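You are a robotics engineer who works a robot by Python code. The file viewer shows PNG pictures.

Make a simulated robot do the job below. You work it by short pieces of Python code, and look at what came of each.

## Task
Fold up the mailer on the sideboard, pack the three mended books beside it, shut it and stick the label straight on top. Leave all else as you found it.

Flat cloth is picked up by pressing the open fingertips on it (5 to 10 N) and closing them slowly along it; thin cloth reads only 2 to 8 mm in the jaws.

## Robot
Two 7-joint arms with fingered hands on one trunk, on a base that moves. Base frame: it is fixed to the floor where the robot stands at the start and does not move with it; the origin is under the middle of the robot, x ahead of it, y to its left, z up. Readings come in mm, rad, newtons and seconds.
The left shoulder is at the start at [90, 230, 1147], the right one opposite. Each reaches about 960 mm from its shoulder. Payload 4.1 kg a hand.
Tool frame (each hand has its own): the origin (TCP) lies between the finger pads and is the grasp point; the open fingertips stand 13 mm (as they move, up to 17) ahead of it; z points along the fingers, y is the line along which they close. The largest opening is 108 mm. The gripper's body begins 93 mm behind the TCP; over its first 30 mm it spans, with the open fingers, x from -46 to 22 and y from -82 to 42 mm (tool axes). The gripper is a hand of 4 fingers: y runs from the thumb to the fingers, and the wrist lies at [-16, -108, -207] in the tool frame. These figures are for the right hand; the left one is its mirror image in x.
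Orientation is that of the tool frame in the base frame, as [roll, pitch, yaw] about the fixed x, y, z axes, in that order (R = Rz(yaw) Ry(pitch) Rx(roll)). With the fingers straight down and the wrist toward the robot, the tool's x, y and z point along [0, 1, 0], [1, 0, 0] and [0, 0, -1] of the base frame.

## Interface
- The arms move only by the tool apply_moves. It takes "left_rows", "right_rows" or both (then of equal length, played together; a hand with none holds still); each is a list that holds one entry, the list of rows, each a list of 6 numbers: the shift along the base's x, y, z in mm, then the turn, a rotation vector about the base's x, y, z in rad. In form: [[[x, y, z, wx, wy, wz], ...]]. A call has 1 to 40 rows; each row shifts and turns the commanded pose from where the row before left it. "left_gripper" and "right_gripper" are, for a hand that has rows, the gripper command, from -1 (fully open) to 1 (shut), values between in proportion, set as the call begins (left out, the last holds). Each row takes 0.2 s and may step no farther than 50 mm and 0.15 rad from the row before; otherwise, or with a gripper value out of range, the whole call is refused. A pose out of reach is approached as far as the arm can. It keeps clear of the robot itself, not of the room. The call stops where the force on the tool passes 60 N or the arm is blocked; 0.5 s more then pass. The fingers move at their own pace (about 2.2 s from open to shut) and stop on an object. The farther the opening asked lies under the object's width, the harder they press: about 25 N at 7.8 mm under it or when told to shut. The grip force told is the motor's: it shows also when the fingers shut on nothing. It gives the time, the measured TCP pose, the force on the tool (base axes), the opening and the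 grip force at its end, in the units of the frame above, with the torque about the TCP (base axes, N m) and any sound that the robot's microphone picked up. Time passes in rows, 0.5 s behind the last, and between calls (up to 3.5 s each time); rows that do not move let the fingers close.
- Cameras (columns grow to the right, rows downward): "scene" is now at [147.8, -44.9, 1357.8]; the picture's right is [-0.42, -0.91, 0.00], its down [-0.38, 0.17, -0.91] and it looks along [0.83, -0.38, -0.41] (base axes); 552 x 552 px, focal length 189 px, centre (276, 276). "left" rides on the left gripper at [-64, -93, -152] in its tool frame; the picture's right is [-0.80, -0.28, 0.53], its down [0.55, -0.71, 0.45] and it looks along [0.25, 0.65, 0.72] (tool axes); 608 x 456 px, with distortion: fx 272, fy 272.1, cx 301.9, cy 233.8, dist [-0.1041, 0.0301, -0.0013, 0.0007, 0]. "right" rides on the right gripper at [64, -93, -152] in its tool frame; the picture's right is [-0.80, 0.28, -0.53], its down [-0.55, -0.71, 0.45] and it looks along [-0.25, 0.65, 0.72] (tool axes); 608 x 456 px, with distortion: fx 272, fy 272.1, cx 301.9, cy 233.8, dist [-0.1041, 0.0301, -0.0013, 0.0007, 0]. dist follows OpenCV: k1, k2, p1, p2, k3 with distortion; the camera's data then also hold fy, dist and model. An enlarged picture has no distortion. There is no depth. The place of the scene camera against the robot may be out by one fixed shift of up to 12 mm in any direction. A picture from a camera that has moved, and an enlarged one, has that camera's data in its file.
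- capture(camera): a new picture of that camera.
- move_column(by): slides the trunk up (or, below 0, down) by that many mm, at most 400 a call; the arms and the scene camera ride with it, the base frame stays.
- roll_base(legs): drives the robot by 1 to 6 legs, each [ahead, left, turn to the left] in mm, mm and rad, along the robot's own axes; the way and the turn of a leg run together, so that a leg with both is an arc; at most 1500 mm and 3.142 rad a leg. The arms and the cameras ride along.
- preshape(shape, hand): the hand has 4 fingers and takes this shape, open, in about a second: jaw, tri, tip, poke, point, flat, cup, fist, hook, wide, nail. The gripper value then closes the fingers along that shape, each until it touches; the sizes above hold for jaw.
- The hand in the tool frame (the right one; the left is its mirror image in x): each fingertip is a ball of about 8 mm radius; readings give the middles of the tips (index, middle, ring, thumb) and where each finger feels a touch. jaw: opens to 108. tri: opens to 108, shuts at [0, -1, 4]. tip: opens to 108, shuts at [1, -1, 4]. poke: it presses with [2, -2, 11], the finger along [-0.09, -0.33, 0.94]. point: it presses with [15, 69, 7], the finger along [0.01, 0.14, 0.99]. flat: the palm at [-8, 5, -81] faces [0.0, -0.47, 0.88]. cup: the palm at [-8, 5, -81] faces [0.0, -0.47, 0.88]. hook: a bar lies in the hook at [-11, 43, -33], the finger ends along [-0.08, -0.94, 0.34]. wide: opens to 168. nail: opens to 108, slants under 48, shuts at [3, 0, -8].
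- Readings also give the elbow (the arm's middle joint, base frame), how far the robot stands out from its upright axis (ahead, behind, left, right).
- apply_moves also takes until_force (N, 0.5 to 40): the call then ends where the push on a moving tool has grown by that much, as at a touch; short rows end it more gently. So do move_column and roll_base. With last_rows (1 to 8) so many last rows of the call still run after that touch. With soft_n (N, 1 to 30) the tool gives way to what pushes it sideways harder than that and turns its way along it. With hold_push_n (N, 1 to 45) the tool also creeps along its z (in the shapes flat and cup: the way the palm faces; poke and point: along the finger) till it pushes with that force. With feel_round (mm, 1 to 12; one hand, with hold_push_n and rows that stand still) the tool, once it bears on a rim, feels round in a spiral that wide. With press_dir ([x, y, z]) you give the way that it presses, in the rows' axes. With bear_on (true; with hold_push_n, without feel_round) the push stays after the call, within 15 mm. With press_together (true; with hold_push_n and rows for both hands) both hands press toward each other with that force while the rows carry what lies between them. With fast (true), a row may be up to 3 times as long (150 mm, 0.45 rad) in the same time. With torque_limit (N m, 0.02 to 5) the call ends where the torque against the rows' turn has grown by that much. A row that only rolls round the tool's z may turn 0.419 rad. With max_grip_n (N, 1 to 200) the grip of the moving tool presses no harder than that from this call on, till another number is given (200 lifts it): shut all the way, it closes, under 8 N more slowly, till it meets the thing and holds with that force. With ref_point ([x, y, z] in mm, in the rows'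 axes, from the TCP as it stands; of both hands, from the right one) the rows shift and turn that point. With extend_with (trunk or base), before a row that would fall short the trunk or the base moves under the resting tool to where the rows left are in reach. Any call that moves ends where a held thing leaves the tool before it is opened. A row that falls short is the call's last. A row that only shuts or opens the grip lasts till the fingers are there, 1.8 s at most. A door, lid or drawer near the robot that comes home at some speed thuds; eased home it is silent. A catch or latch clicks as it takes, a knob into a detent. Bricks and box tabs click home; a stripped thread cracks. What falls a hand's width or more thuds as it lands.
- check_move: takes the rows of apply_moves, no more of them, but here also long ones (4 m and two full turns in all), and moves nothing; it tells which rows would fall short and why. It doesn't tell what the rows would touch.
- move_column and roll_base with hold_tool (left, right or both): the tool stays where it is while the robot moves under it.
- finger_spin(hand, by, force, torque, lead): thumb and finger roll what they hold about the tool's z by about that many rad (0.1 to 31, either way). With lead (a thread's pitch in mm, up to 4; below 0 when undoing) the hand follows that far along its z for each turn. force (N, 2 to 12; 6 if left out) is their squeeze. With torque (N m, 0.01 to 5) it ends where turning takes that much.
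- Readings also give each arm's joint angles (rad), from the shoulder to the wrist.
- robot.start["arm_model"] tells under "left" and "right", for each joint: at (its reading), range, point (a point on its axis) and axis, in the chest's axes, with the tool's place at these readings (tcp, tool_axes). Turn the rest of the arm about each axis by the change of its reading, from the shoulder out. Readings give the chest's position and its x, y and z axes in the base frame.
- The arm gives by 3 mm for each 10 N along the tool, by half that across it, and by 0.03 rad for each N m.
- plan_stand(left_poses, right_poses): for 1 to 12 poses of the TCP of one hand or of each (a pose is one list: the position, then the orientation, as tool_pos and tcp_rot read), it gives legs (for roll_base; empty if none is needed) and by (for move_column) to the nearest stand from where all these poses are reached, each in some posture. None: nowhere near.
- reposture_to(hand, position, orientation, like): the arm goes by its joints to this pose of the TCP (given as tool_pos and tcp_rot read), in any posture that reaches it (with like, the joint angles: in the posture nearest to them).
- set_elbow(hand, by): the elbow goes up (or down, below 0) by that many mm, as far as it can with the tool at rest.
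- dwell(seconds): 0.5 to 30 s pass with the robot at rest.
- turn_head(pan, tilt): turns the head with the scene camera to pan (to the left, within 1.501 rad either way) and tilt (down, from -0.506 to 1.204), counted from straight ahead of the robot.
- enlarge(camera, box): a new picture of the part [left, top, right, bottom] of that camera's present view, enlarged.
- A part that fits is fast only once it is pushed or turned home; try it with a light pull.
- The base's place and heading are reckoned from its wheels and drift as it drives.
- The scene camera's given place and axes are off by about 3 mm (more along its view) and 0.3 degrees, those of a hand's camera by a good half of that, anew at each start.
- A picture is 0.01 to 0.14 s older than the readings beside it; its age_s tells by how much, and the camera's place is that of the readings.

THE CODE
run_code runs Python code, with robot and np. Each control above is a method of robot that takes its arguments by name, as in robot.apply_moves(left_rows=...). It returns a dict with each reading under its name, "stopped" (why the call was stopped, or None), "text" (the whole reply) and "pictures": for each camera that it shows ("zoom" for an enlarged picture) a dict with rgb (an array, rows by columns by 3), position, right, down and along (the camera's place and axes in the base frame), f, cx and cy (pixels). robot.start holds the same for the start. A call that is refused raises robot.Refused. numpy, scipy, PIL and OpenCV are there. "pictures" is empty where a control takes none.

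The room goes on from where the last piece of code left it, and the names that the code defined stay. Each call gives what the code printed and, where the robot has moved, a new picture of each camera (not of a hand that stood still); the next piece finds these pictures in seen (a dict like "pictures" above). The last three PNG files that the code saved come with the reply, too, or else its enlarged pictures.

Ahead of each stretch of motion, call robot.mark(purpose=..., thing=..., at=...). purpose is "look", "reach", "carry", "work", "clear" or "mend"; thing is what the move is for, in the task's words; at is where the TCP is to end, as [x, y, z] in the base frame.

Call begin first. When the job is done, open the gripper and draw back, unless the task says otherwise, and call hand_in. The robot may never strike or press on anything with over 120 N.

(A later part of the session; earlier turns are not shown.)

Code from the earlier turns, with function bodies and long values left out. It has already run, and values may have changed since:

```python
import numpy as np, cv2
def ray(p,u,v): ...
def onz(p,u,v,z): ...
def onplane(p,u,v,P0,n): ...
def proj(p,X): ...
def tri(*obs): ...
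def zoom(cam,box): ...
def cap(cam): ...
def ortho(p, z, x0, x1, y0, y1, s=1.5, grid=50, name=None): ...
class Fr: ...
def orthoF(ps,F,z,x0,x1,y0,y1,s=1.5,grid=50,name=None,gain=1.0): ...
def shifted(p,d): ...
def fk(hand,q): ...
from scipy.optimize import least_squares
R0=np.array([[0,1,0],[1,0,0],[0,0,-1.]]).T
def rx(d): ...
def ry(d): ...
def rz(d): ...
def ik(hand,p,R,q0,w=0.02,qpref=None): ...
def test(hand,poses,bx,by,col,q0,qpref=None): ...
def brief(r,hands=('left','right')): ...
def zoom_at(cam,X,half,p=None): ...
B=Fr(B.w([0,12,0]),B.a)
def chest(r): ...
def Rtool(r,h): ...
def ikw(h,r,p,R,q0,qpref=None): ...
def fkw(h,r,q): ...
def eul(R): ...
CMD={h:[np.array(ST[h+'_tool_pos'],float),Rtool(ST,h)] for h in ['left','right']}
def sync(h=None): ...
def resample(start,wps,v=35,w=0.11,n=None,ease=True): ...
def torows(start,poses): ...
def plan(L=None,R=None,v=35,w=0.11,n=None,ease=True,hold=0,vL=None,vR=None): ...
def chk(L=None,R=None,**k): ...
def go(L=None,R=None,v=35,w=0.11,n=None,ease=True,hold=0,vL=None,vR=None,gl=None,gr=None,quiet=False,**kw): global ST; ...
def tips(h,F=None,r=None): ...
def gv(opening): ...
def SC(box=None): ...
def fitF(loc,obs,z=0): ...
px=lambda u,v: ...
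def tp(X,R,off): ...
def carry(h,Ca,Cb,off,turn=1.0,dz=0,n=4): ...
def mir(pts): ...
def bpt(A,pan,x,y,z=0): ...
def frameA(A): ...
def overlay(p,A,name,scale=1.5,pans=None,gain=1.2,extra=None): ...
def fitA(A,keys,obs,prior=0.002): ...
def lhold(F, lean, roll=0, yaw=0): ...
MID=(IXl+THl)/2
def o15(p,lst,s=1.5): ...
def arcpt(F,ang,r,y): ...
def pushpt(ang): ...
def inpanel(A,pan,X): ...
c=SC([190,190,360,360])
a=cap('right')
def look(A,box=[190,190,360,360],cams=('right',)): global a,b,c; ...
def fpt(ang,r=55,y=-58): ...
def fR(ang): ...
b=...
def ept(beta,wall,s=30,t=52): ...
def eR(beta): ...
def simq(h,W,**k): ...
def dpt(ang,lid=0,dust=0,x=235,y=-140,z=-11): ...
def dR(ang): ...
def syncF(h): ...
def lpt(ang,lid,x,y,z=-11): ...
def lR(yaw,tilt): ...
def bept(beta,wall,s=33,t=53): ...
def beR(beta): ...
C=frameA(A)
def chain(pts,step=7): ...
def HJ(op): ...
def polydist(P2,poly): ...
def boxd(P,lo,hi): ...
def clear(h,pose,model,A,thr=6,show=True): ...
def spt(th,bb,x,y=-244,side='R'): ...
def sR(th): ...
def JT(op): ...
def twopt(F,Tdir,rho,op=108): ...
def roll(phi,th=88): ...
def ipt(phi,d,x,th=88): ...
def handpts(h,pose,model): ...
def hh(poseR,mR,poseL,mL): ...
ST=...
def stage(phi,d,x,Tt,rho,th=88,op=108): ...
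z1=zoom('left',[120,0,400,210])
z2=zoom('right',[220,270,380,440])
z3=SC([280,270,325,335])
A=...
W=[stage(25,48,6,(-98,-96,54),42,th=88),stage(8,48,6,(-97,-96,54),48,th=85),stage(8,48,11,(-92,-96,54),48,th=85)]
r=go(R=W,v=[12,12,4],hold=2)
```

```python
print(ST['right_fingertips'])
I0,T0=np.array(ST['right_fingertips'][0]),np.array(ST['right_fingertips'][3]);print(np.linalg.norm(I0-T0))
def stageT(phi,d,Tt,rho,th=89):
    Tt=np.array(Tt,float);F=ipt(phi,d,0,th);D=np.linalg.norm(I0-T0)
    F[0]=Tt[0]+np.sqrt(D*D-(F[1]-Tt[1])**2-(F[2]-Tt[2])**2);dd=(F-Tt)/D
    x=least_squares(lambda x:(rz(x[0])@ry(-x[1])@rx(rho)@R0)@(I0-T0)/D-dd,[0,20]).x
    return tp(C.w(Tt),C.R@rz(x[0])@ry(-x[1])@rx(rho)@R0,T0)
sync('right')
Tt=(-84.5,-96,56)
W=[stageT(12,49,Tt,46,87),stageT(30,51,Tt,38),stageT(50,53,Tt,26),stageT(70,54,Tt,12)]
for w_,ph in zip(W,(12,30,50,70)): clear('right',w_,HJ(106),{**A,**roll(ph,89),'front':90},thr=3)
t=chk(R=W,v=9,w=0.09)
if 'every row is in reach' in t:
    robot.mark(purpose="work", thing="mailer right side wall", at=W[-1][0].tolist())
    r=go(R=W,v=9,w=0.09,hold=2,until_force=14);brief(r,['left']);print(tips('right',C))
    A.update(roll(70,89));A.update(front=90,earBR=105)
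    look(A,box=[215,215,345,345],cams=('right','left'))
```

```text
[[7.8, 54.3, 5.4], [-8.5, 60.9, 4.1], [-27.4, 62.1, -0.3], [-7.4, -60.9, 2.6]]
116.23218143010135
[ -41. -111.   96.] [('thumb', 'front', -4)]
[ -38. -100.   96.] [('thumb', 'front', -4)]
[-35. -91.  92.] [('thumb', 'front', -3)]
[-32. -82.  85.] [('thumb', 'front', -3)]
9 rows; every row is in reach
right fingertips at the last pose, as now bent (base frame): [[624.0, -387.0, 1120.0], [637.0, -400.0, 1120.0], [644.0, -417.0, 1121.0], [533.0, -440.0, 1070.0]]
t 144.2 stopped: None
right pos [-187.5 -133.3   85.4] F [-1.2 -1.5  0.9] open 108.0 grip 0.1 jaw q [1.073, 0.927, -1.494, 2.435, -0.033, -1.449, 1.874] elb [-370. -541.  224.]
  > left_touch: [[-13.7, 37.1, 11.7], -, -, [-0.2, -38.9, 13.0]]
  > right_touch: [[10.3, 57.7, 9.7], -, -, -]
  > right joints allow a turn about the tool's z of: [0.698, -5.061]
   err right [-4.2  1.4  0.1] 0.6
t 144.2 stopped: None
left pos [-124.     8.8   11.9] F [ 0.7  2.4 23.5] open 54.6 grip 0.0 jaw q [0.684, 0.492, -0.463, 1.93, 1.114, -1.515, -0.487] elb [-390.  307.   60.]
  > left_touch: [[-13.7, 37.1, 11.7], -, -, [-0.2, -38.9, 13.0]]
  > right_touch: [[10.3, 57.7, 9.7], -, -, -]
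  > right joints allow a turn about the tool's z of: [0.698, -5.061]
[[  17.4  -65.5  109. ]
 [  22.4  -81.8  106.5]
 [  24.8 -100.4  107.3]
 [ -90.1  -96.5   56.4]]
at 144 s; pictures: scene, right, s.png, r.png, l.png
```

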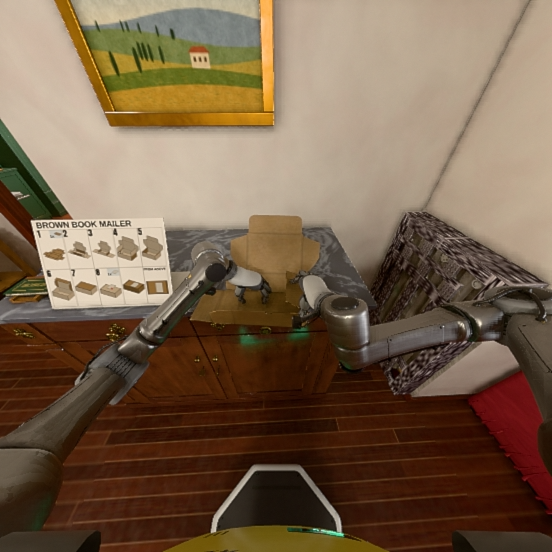

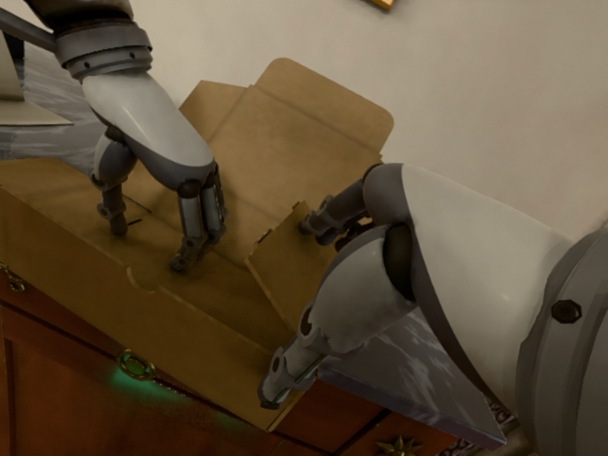

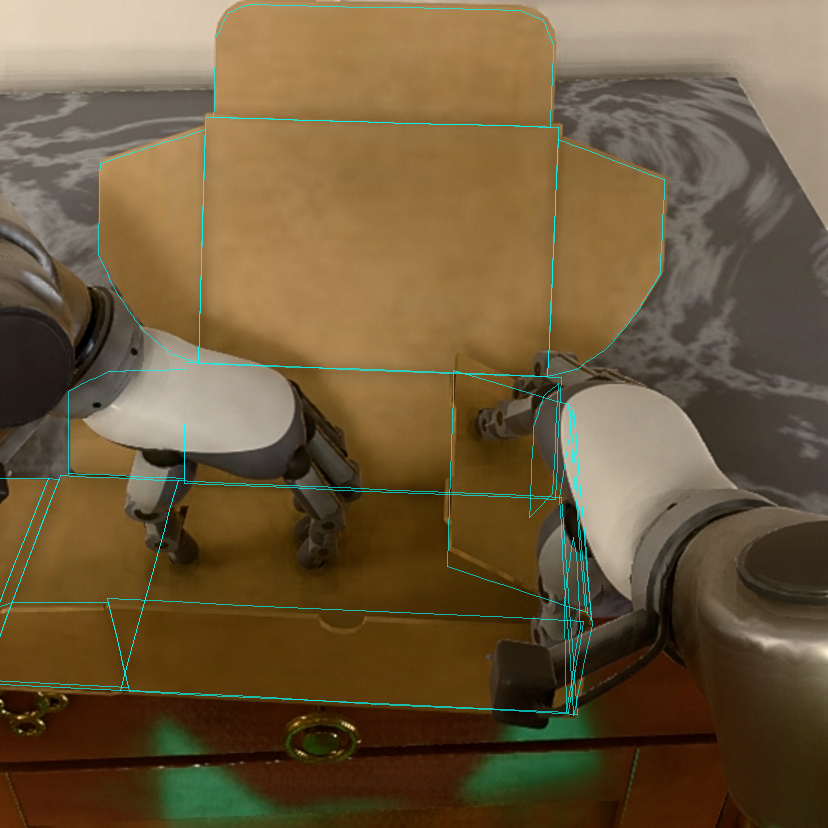

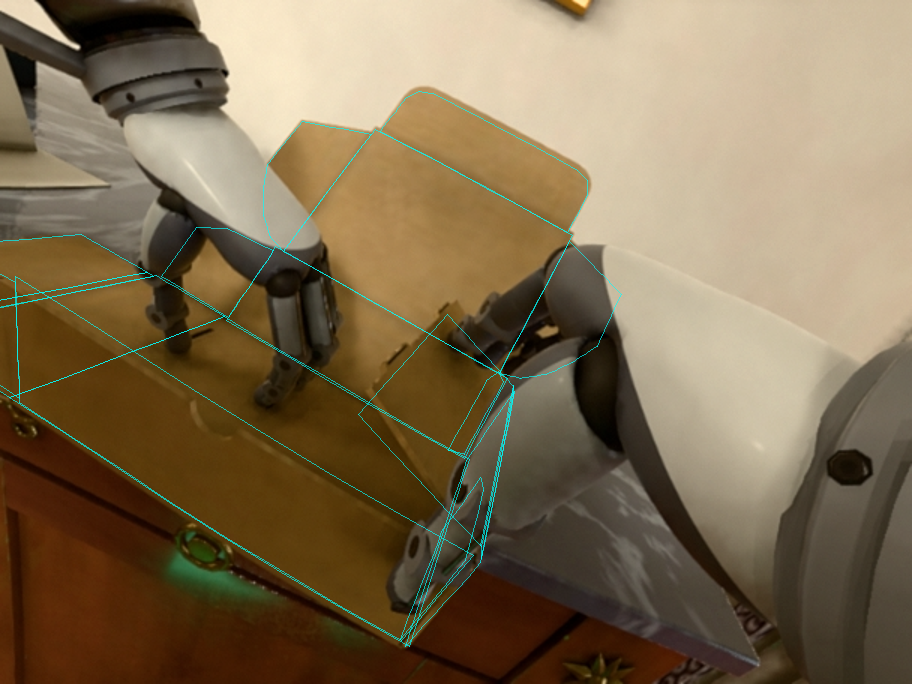

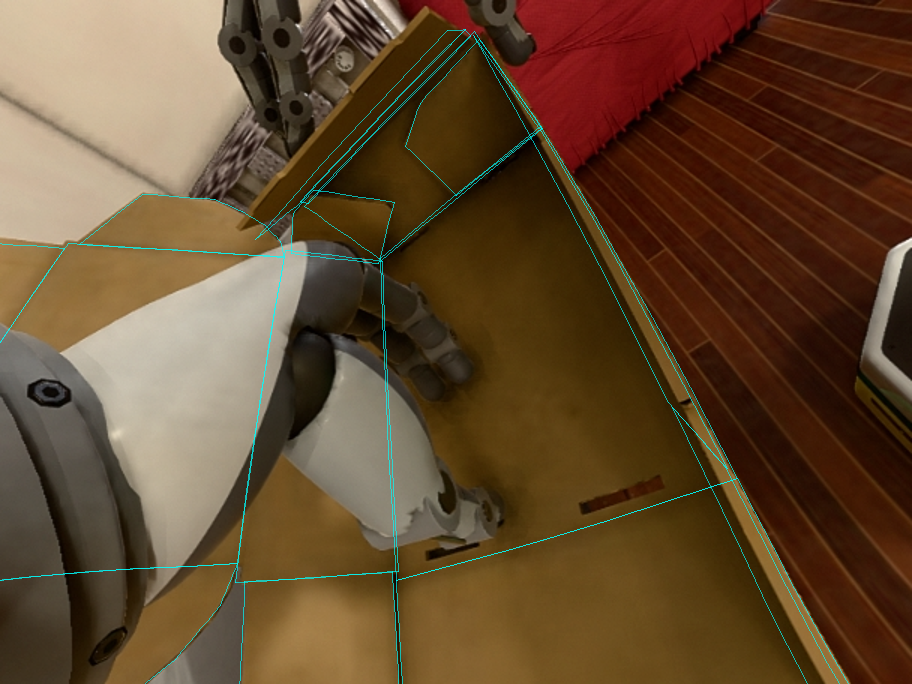

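```python
z1=zoom('left',[120,0,400,210]);overlay(z1,A,'l.png',gain=2.2,pans=[]);overlay(z1,A,'l2.png',gain=2.2)
```

```text
at 144 s; pictures: l.png, l2.png
```

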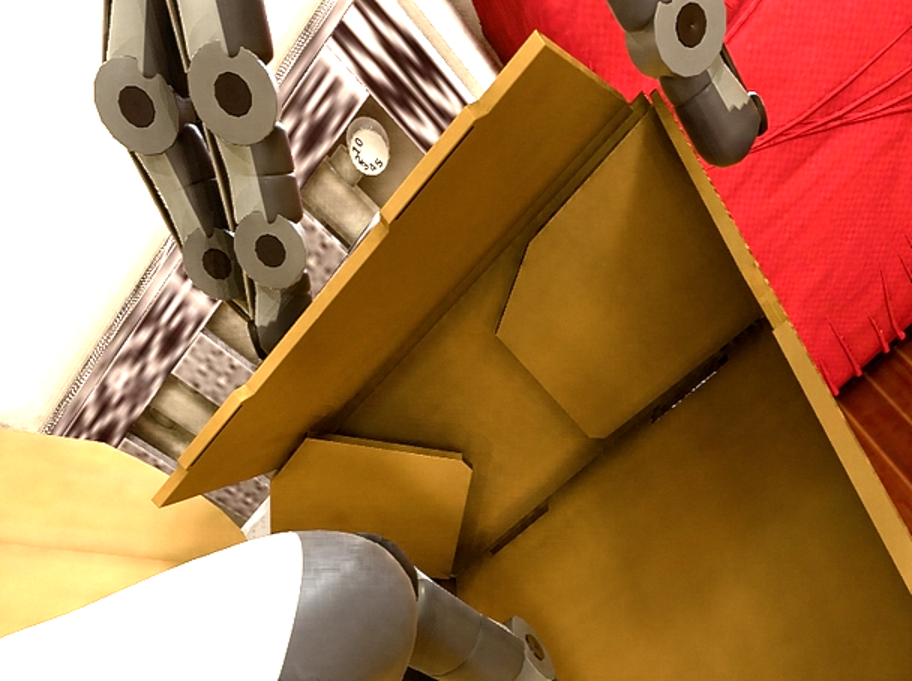

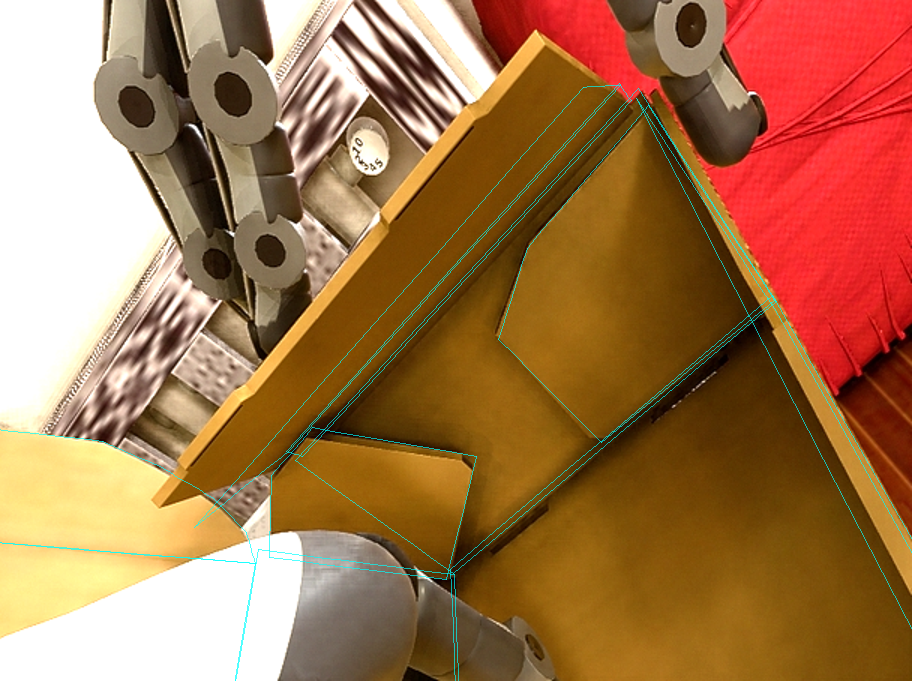

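```python
A=fitA({**A,'stripR':25,'inR':35,'outR':90},['inR','earBR','front'],o15(z1,[(162,506,'inR',(71,-267)),(541,39,'inR',(-71,-267)),(306,437,'earBR',(131,-185)),(654,93,'front',(-150,-113))]),prior=0.03)
print(inpanel(A,'inR',B.w(tips('right')))[:3])
I0,T0=np.array([9,60.5,4.5]),np.array([-7.4,-60.9,2.6])
CMD['right'][0]=CMD['right'][0]
W=[stageT(80,54,(-83.5,-96,55),7,90)]
print(C.l(W[0][0]+W[0][1]@I0))
r=go(R=W,v=6,w=0.06,hold=2,until_force=9);print(tips('right',C))
z1=zoom('left',[120,0,400,210]);overlay(z1,{**A,**roll(76,90)},'l2.png',gain=2.2)
RL=C.R@rz(-15)@R0;IM=np.array([0,33.,4])
def hookpt(ang,lid,tk=0,y=10,deep=24):
    E=C.l(bpt({**A,'back':ang,'lid':lid,'tuck':tk},'tuck',365,y,-3));return C.w(E+[9.5,0,-deep])
print(C.l(hookpt(A['back'],A['lid'])))
WL=[tp(C.w([18,58,45]),lhold(C,8),MID),tp(C.w([45,50,170]),C.R@rz(-50)@R0,MID),tp(hookpt(A['back'],A['lid'])+C.R@[-40,0,56],RL,IM),tp(hookpt(A['back'],A['lid'])+C.R@[12,0,46],RL,IM),tp(hookpt(A['back'],A['lid'])+C.R@[10,0,-2],RL,IM)]
WP=[tp(hookpt(g,l,tk),RL,IM) for g,l,tk in [(62,0,1),(70,3,2),(79,5,2),(87,6,3)]]
syncF('left');simq('left',WL+WP,v=30)
ps,_=plan(L=WL,v=[14,35,35,25,16])
for w_ in ps['left'][2::2]: clear('left',w_,HJ(54),A,thr=8)
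```

```text
{'inR': 37.2, 'earBR': 108.1, 'front': 86.7} res [1.3 1.6 1.6 2.1]
[[  17.4 -254.5   -6.4]
 [  22.4 -238.9  -11.8]
 [  24.8 -222.8  -21.2]]
[ 26.7 -61.4  95.9]
t 145.9 stopped: None
right pos [-182.2 -130.8   81.5] F [-0.4  0.   4.3] open 106.2 grip 0.1 jaw q [1.141, 0.904, -1.484, 2.419, 0.14, -1.478, 1.813] elb [-350. -528.  241.]
  > left_touch: [[-12.7, 37.2, 13.1], -, -, -]
  > right_touch: [[9.6, 57.8, 8.5], -, -, [-8.9, -53.7, 0.1]]
  > right joints allow a turn about the tool's z of: [1.047, -4.538]
   err right [-2.2  1.7  2.8] 0.8
[[ 23.9 -60.5  99.4]
 [ 28.9 -77.   97.9]
 [ 31.5 -95.5 100.3]
 [-86.4 -95.   56.9]]
[256.7  10.  206.7]
[0.7, 0.49, -0.46, 1.92, 1.12, -1.52, -0.48] 0.0 elb [-266.  342.   63.] wr [-15. 172. 224.]
[0.87, 0.46, -0.4, 1.93, 1.08, -1.66, -0.08] 0.0 elb [-219.  323.  110.] wr [-12. 156. 327.]
[1.09, 0.41, -0.41, 1.76, 0.92, -1.75, 0.29] 0.0 elb [-172.  284.  175.] wr [ 17. 121. 410.]
[1.36, 0.31, -0.5, 1.32, 0.71, -1.69, 0.53] 0.0 elb [-137.  218.  264.] wr [ 84.  62. 474.]
[1.35, 0.28, -0.54, 1.15, 0.69, -1.53, 0.47] 0.0 elb [-138.  206.  253.] wr [122.  62. 422.]
[1.24, 0.33, -0.47, 1.64, 0.7, -1.86, 0.65] 0.0 elb [-147.  238.  222.] wr [ 16.  62. 465.]
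[1.21, 0.41, -0.51, 1.92, 0.81, -1.99, 0.85] 0.0 elb [-153.  269.  219.] wr [-55.  62. 473.]
[19. 60. 39.] []
[27. 56. 81.] []
[ 38.  54. 131.] []
[ 55.  49. 179.] []
[104.  38. 212.] []
[153.  26. 245.] []
[202.  19. 263.] []
[237.  19. 248.] []
[235.  19. 217.] []
at 146 s; pictures: scene, right, l2.png
```

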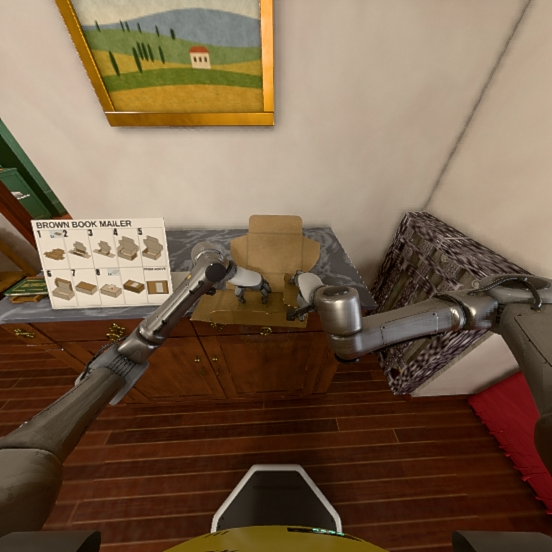

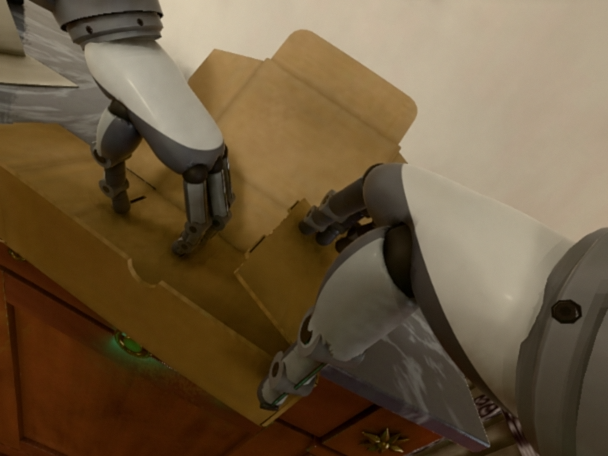

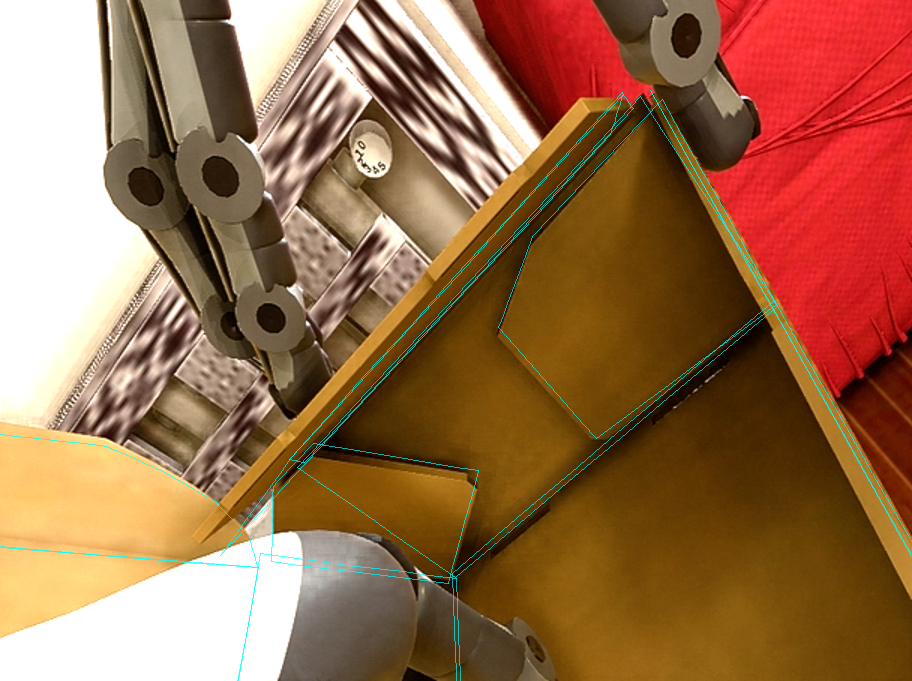

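```python
vv=[12,35,35,25,16]
WL[0]=tp(C.w([18,60,45]),CMD['left'][1],MID)
t=chk(L=WL,v=vv)
if 'every row is in reach' in t:
    robot.mark(purpose="reach", thing="mailer lid", at=WL[-1][0].tolist())
    r=go(L=WL,v=vv,gl=gv(58));brief(r,['right']);print(tips('left',C))
    look({**A,**roll(74,90)},box=[205,185,355,335],cams=('right','left'))
```

```text
21 rows; every row is in reach
left fingertips at the last pose, as now bent (base frame): [[851.0, -260.0, 1214.0], [851.0, -241.0, 1214.0], [852.0, -224.0, 1218.0], [781.0, -247.0, 1217.0]]
t 150.6 stopped: None
left pos [ 90.4 -54.6 205.4] F [-0.2  0.1 -0.1] open 57.9 grip 0.0 jaw q [1.368, 0.288, -0.581, 1.098, 0.744, -1.499, 0.452] elb [-265.  156.  265.]
  > right_touch: [[9.7, 56.6, 10.2], -, -, -]
  > left joints allow a turn about the tool's z of: [0.698, -1.047]
   err left [-0.3 -0.6 -3.3] 1.8
t 150.6 stopped: None
right pos [-179.6 -132.9   81.2] F [0.8 0.6 4.3] open 103.5 grip 0.0 jaw q [1.136, 0.904, -1.487, 2.424, 0.131, -1.484, 1.817] elb [-353. -526.  240.]
  > right_touch: [[9.7, 56.6, 10.2], -, -, -]
  > left joints allow a turn about the tool's z of: [0.698, -1.047]
[[268.3   0.3 199.2]
 [272.8  17.9 200.2]
 [277.4  35.1 204.2]
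 [198.9  31.5 203.5]]
at 151 s; pictures: scene, left, s.png, r.png, l.png
```

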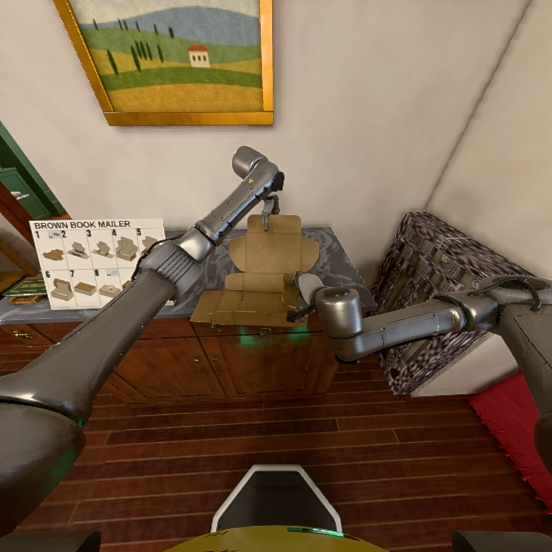

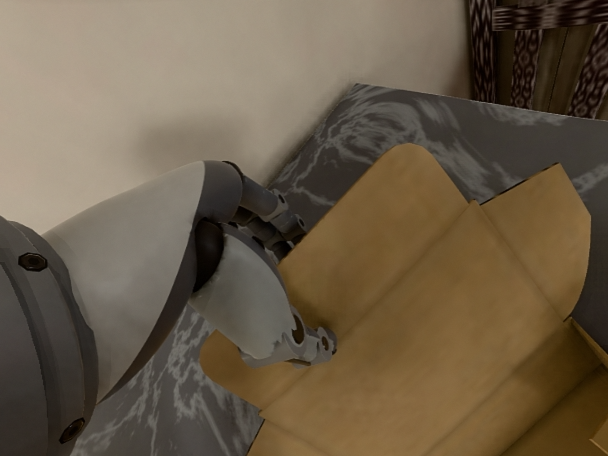

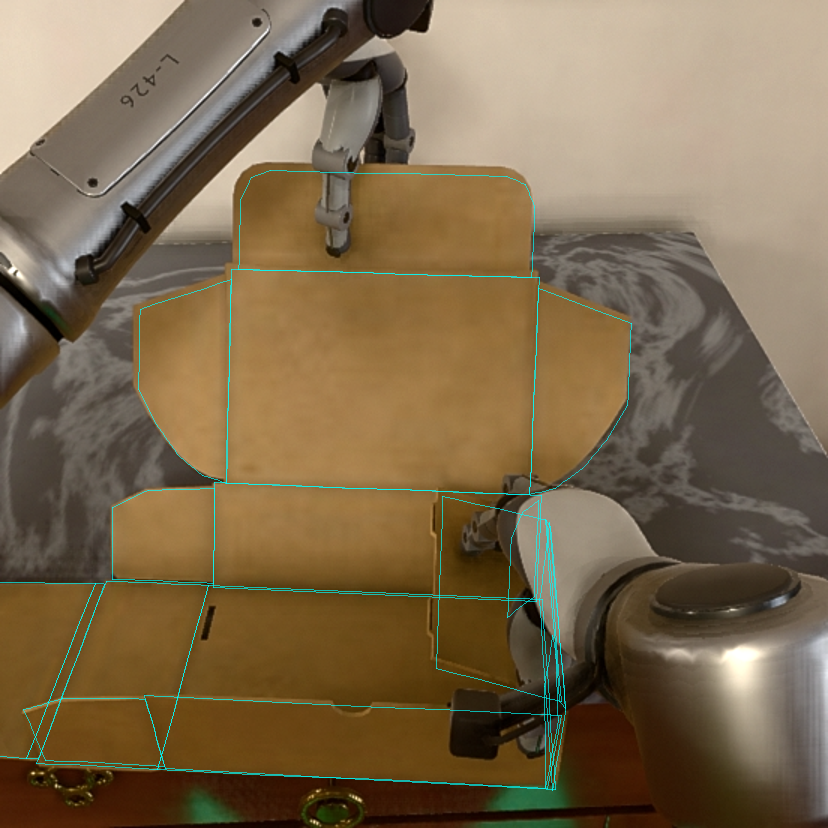

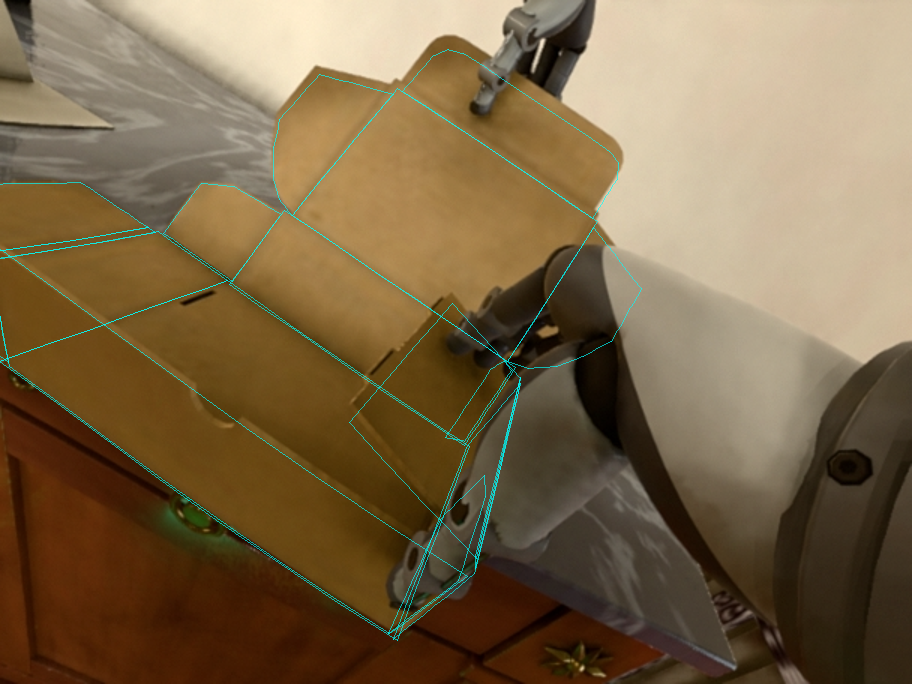

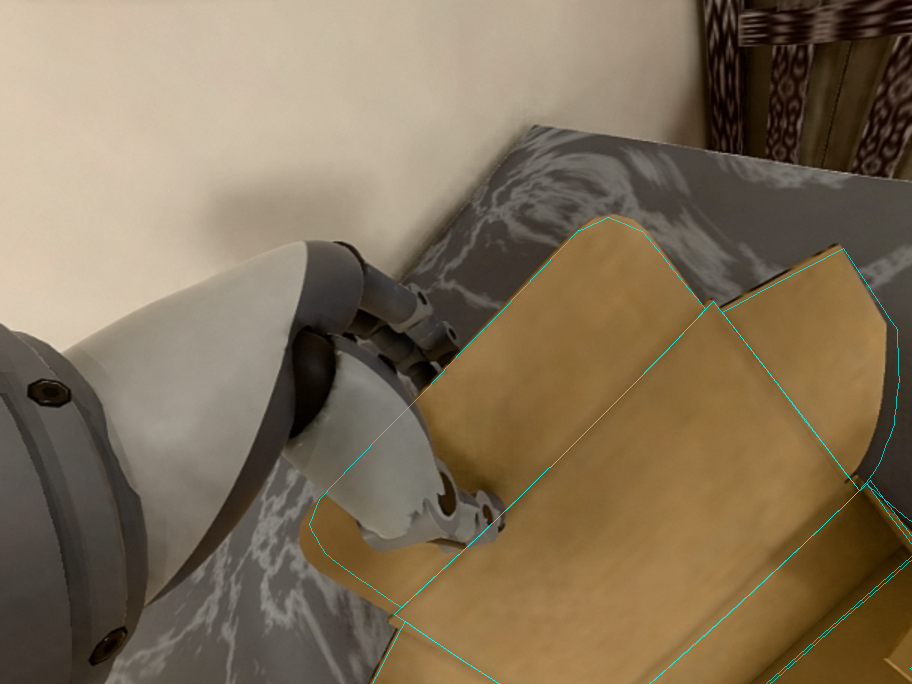

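```python
sync('left')
def RLp(g): return C.R@ry(-np.interp(g,[62,87],[0,10]))@rz(-12)@R0
IM=np.array([-4,36.,4])
WP=[tp(hookpt(g,l,tk,y=5),RLp(g),IM) for g,l,tk in [(60,0,1),(68,4,2),(77,6,2),(86,7,3)]]
t=chk(L=WP,v=14)
if 'every row is in reach' in t:
    robot.mark(purpose="work", thing="mailer back wall", at=WP[-1][0].tolist())
    r=go(L=WP,v=14,hold=2);brief(r,['right']);print(tips('right',C))
    A.update(back=86,lid=7,tuck=3,earBR=92);A.update(roll(76,90))
    look(A,box=[205,185,355,335],cams=('right','left'))
```

```text
16 rows; every row is in reach
left fingertips at the last pose, as now bent (base frame): [[669.0, -305.0, 1275.0], [668.0, -287.0, 1276.0], [667.0, -269.0, 1281.0], [595.0, -295.0, 1265.0]]
t 154.7 stopped: None
left pos [-99.1 -40.4 259.6] F [ 0.9 -0.2  0. ] open 58.2 grip 0.2 jaw q [1.244, 0.604, -0.744, 2.098, 0.773, -1.801, 1.075] elb [-286.  286.  253.]
  > left_touch: [[-11.9, 30.5, 3.5], -, -, -]
  > right_touch: [[11.1, 61.4, 8.7], -, -, -]
  > left joints allow a turn about the tool's z of: [4.014, -2.443]
   err left [ 0.8  1.4 -0.5] 0.3
t 154.7 stopped: None
right pos [-179.6 -131.2   79.2] F [-0.6 -0.9  0.5] open 105.7 grip 0.1 jaw q [1.133, 0.904, -1.489, 2.421, 0.131, -1.48, 1.817] elb [-353. -526.  240.]
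  > left_touch: [[-11.9, 30.5, 3.5], -, -, -]
  > right_touch: [[11.1, 61.4, 8.7], -, -, -]
  > left joints allow a turn about the tool's z of: [4.014, -2.443]
[[ 28.3 -60.1  99. ]
 [ 31.6 -77.3  95.3]
 [ 34.2 -95.8  97.6]
 [-83.2 -95.   55.4]]
at 155 s; pictures: scene, left, s.png, r.png, l.png
```

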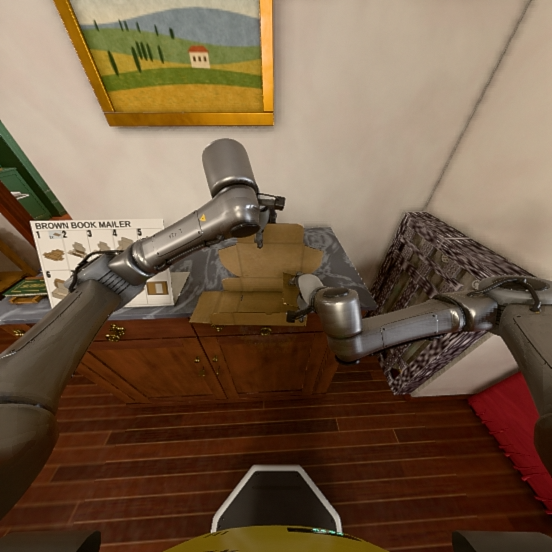

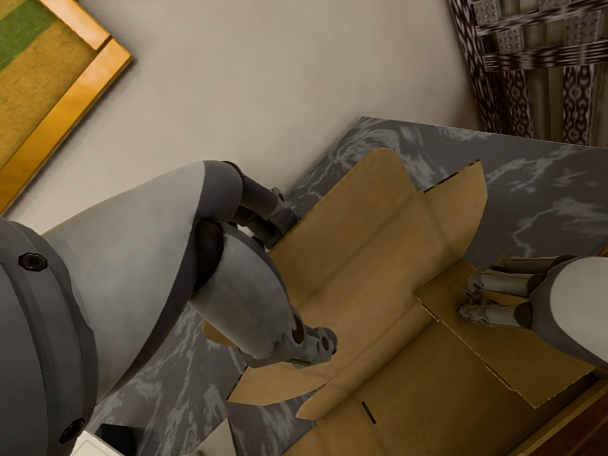

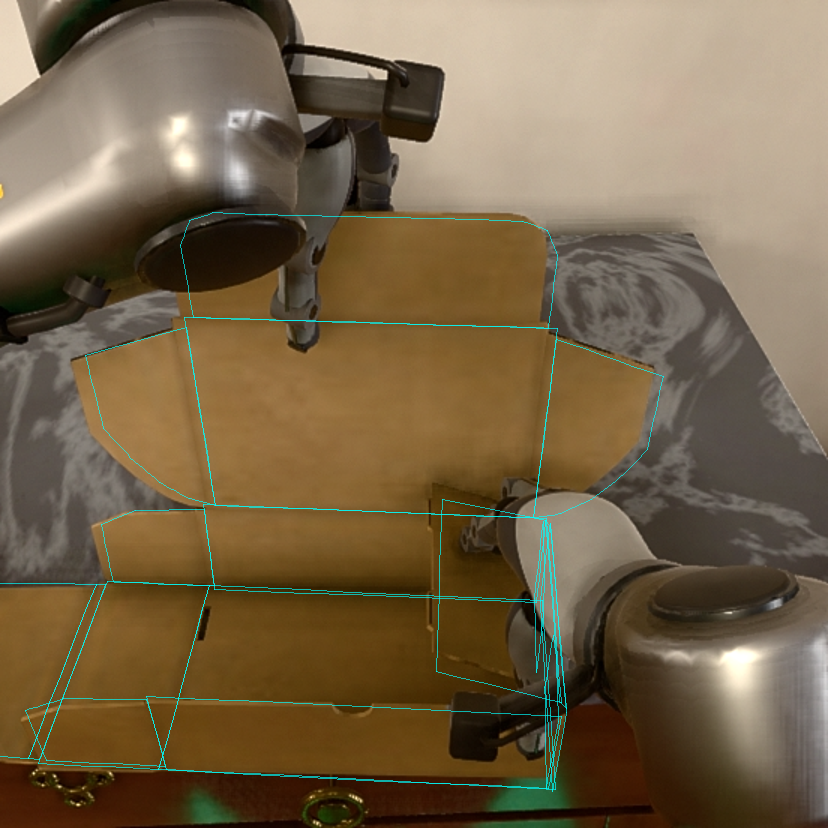

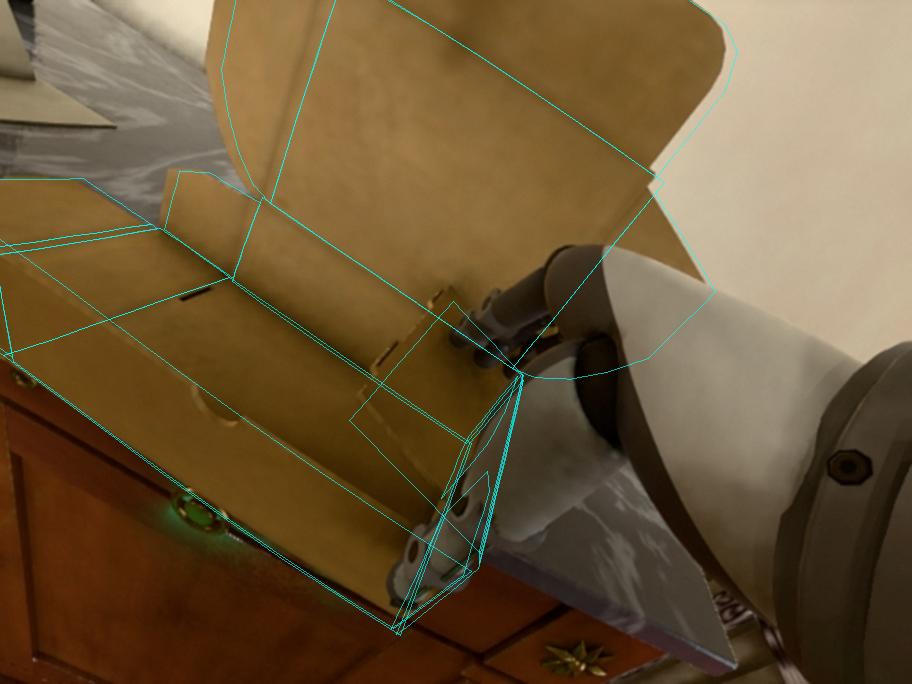

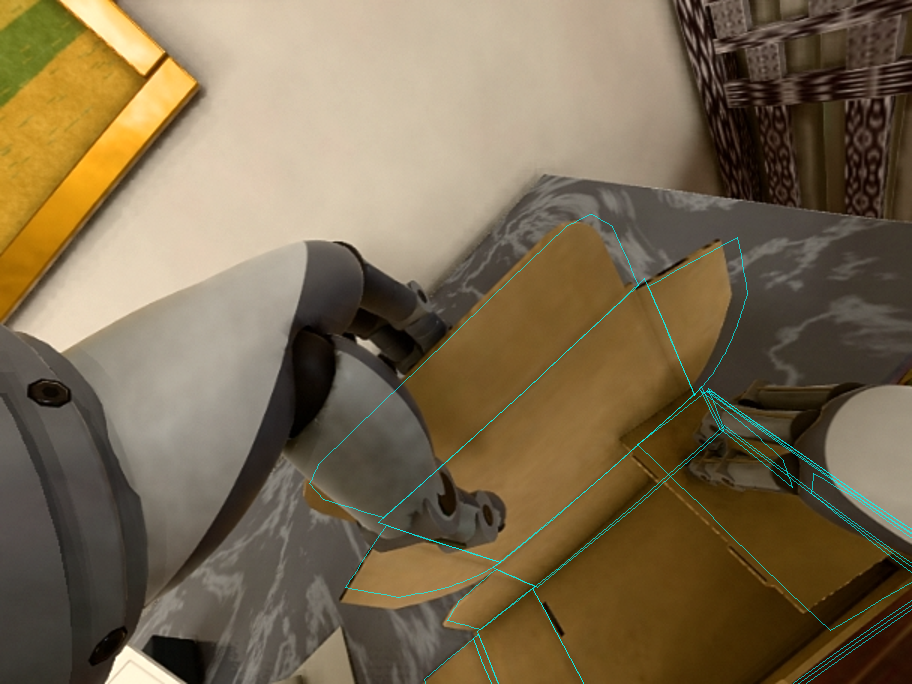

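```python
A=fitA(A,['x','y','yaw','back','lid','tuck','front','inR'],o15(c,[(203,623,'base',(40.5,109.4)),(72,359,'dustL',(269,168)),(655,368,'dustR',(269,-168)),(174,318,'lid',(298,105)),(548,323,'lid',(298,-105)),(92,524,'earBL',(131,185)),(22,719,'earFL',(-131,185)),(434,484,'inR',(71,-267)),(434,653,'inR',(-71,-267)),(333,705,'front',(-150,11)),(372,706,'front',(-150,-11))])+o15(a,[(196,294,'base',(40.5,109.4)),(167,169,'earBL',(131,185)),(652,172,'lid',(298,-105)),(358,395,'inR',(-71,-267)),(449,286,'inR',(71,-267))])+o15(b,[(553,619,'base',(40.5,109.4)),(340,602,'dustL',(269,168)),(720,240,'dustR',(269,-168)),(802,612,'inR',(-71,-267)),(621,440,'inR',(71,-267)),(443,625,'earBL',(131,185))]),prior=0.02)
C=frameA(A);print(tips('right',C));print(inpanel(A,'inR',B.w(tips('right')))[:3])
look(A,box=[255,255,335,335],cams=('right','left'))
```

```text
{'x': -137.0, 'y': -51.4, 'yaw': -2.1, 'back': 89.0, 'lid': 5.0, 'tuck': 3.0, 'front': 81.1, 'inR': 39.0} res [1.7 0.6 3.2 1.5 1.7 1.8 1.  1.5 1.1 1.5 0.6 3.9 2.9 1.7 2.8 2.7 1.  1.2 1.  3.  1.  1.6]
[[  18.2  -64.9   99. ]
 [  20.9  -82.3   95.3]
 [  22.7 -100.8   97.6]
 [ -94.6  -95.5   55.4]]
[[  18.2 -249.4   -8.4]
 [  20.9 -231.7   -9.8]
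 [  22.7 -214.6  -17.4]]
at 155 s; pictures: s.png, r.png, l.png
```

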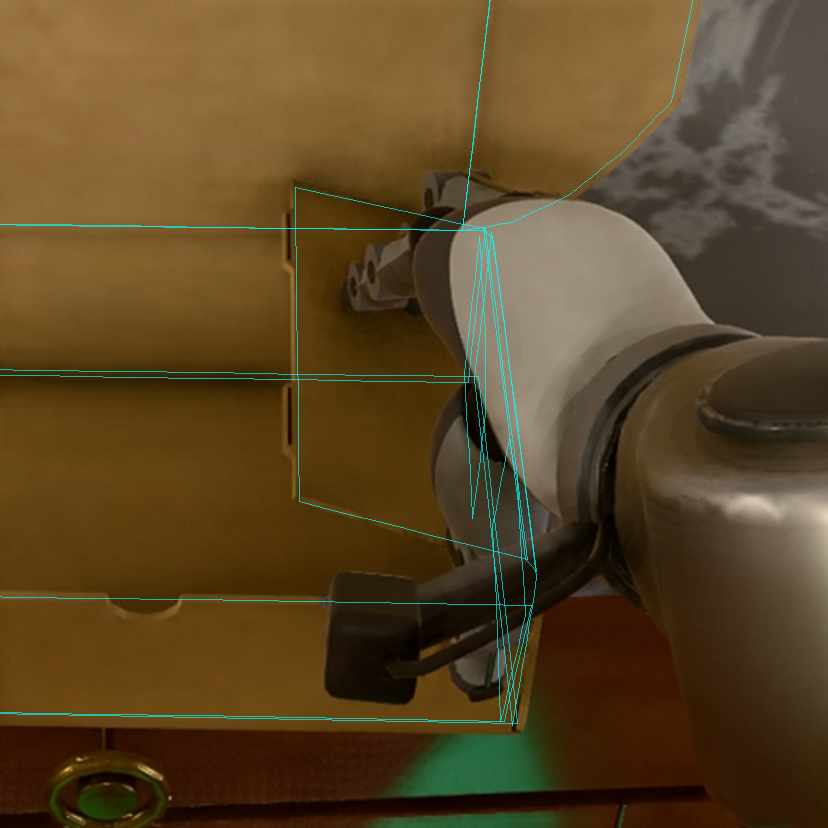

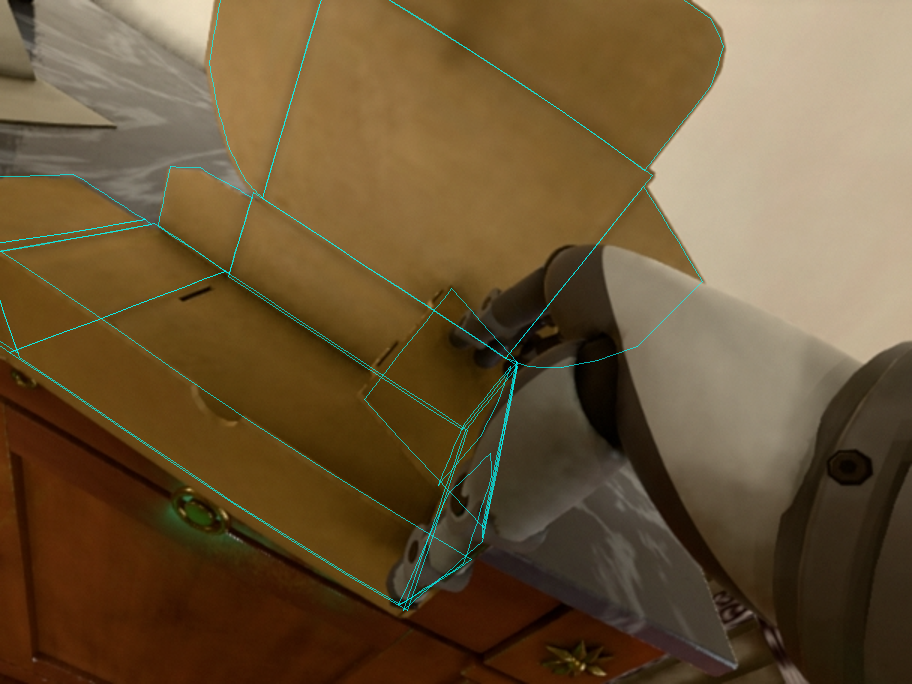

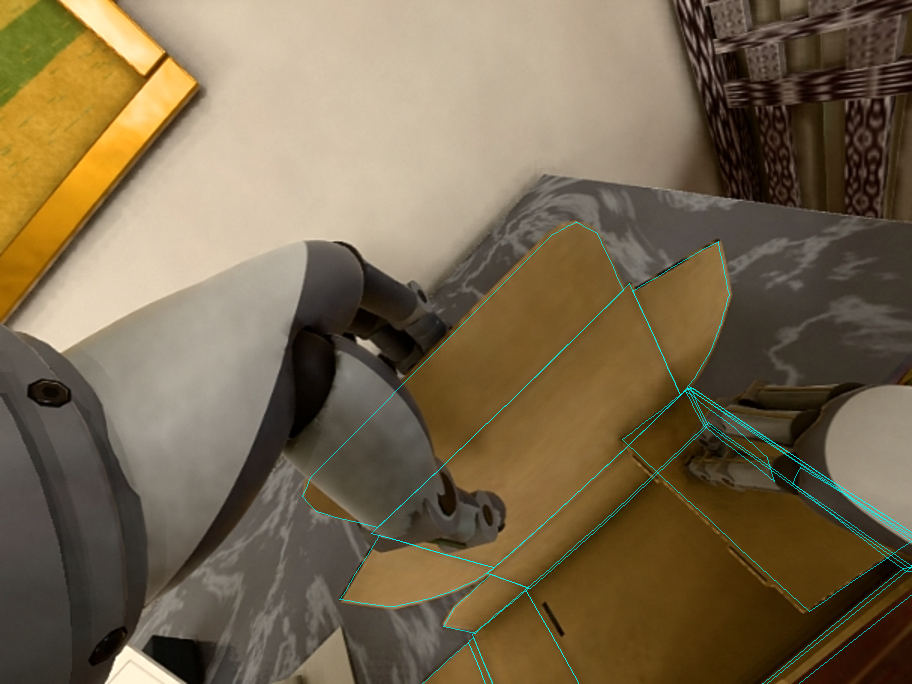

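```python
W=[stageT(88,53,(-91,-96,54),-2,90),stageT(102,52,(-89,-97,52),-14,90)]
for w_,ph in zip(W,(88,102)): print(C.l(w_[0]+w_[1]@I0));clear('right',w_,HJ(106),{**A,**roll(ph,90),'front':86},thr=3)
t=chk(R=W,v=6,w=0.07)
if 'every row is in reach' in t:
    robot.mark(purpose="work", thing="mailer right side wall", at=W[-1][0].tolist())
    r=go(R=W,v=6,w=0.07,hold=2,until_force=9);brief(r,['left']);print(tips('right',C))
    A.update(roll(98,90))
    look(A,box=[235,245,335,345],cams=('right','left'))
```

```text
[ 21.  -59.9  88.2]
[-36. -79.  75.] [('index', 'inR', 1), ('middle', 'inR', 2), ('thumb', 'front', -1)]
[ 25.3 -59.1  74.9]
[-33. -78.  67.] [('index', 'inR', 1), ('middle', 'inR', 1), ('thumb', 'front', -2)]
7 rows; every row is in reach
right fingertips at the last pose, as now bent (base frame): [[639.0, -369.0, 1091.0], [647.0, -385.0, 1094.0], [653.0, -401.0, 1102.0], [539.0, -439.0, 1066.0]]
t 156.9 stopped: None
right pos [-171.3 -127.9   67.2] F [0.2 0.8 2.2] open 103.9 grip 0.1 jaw q [1.312, 0.731, -1.564, 2.332, 0.386, -1.754, 1.672] elb [-308. -460.  270.]
  > right_touch: [[8.9, 54.2, 10.7], -, -, [-3.9, -48.6, -15.4]]
  > right joints allow a turn about the tool's z of: [1.047, -2.618]
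   err right [1.  0.4 0.2] 0.7
t 156.9 stopped: None
left pos [-99.1 -39.8 259.5] F [0.5 0.7 0.4] open 58.2 grip 0.0 jaw q [1.255, 0.613, -0.75, 2.098, 0.784, -1.796, 1.082] elb [-284.  284.  255.]
  > right_touch: [[8.9, 54.2, 10.7], -, -, [-3.9, -48.6, -15.4]]
  > right joints allow a turn about the tool's z of: [1.047, -2.618]
[[ 20.9 -60.8  74.2]
 [ 29.7 -75.6  80.4]
 [ 31.1 -92.2  89.1]
 [-89.3 -98.1  51.6]]
at 157 s; pictures: scene, right, s.png, r.png, l.png
```

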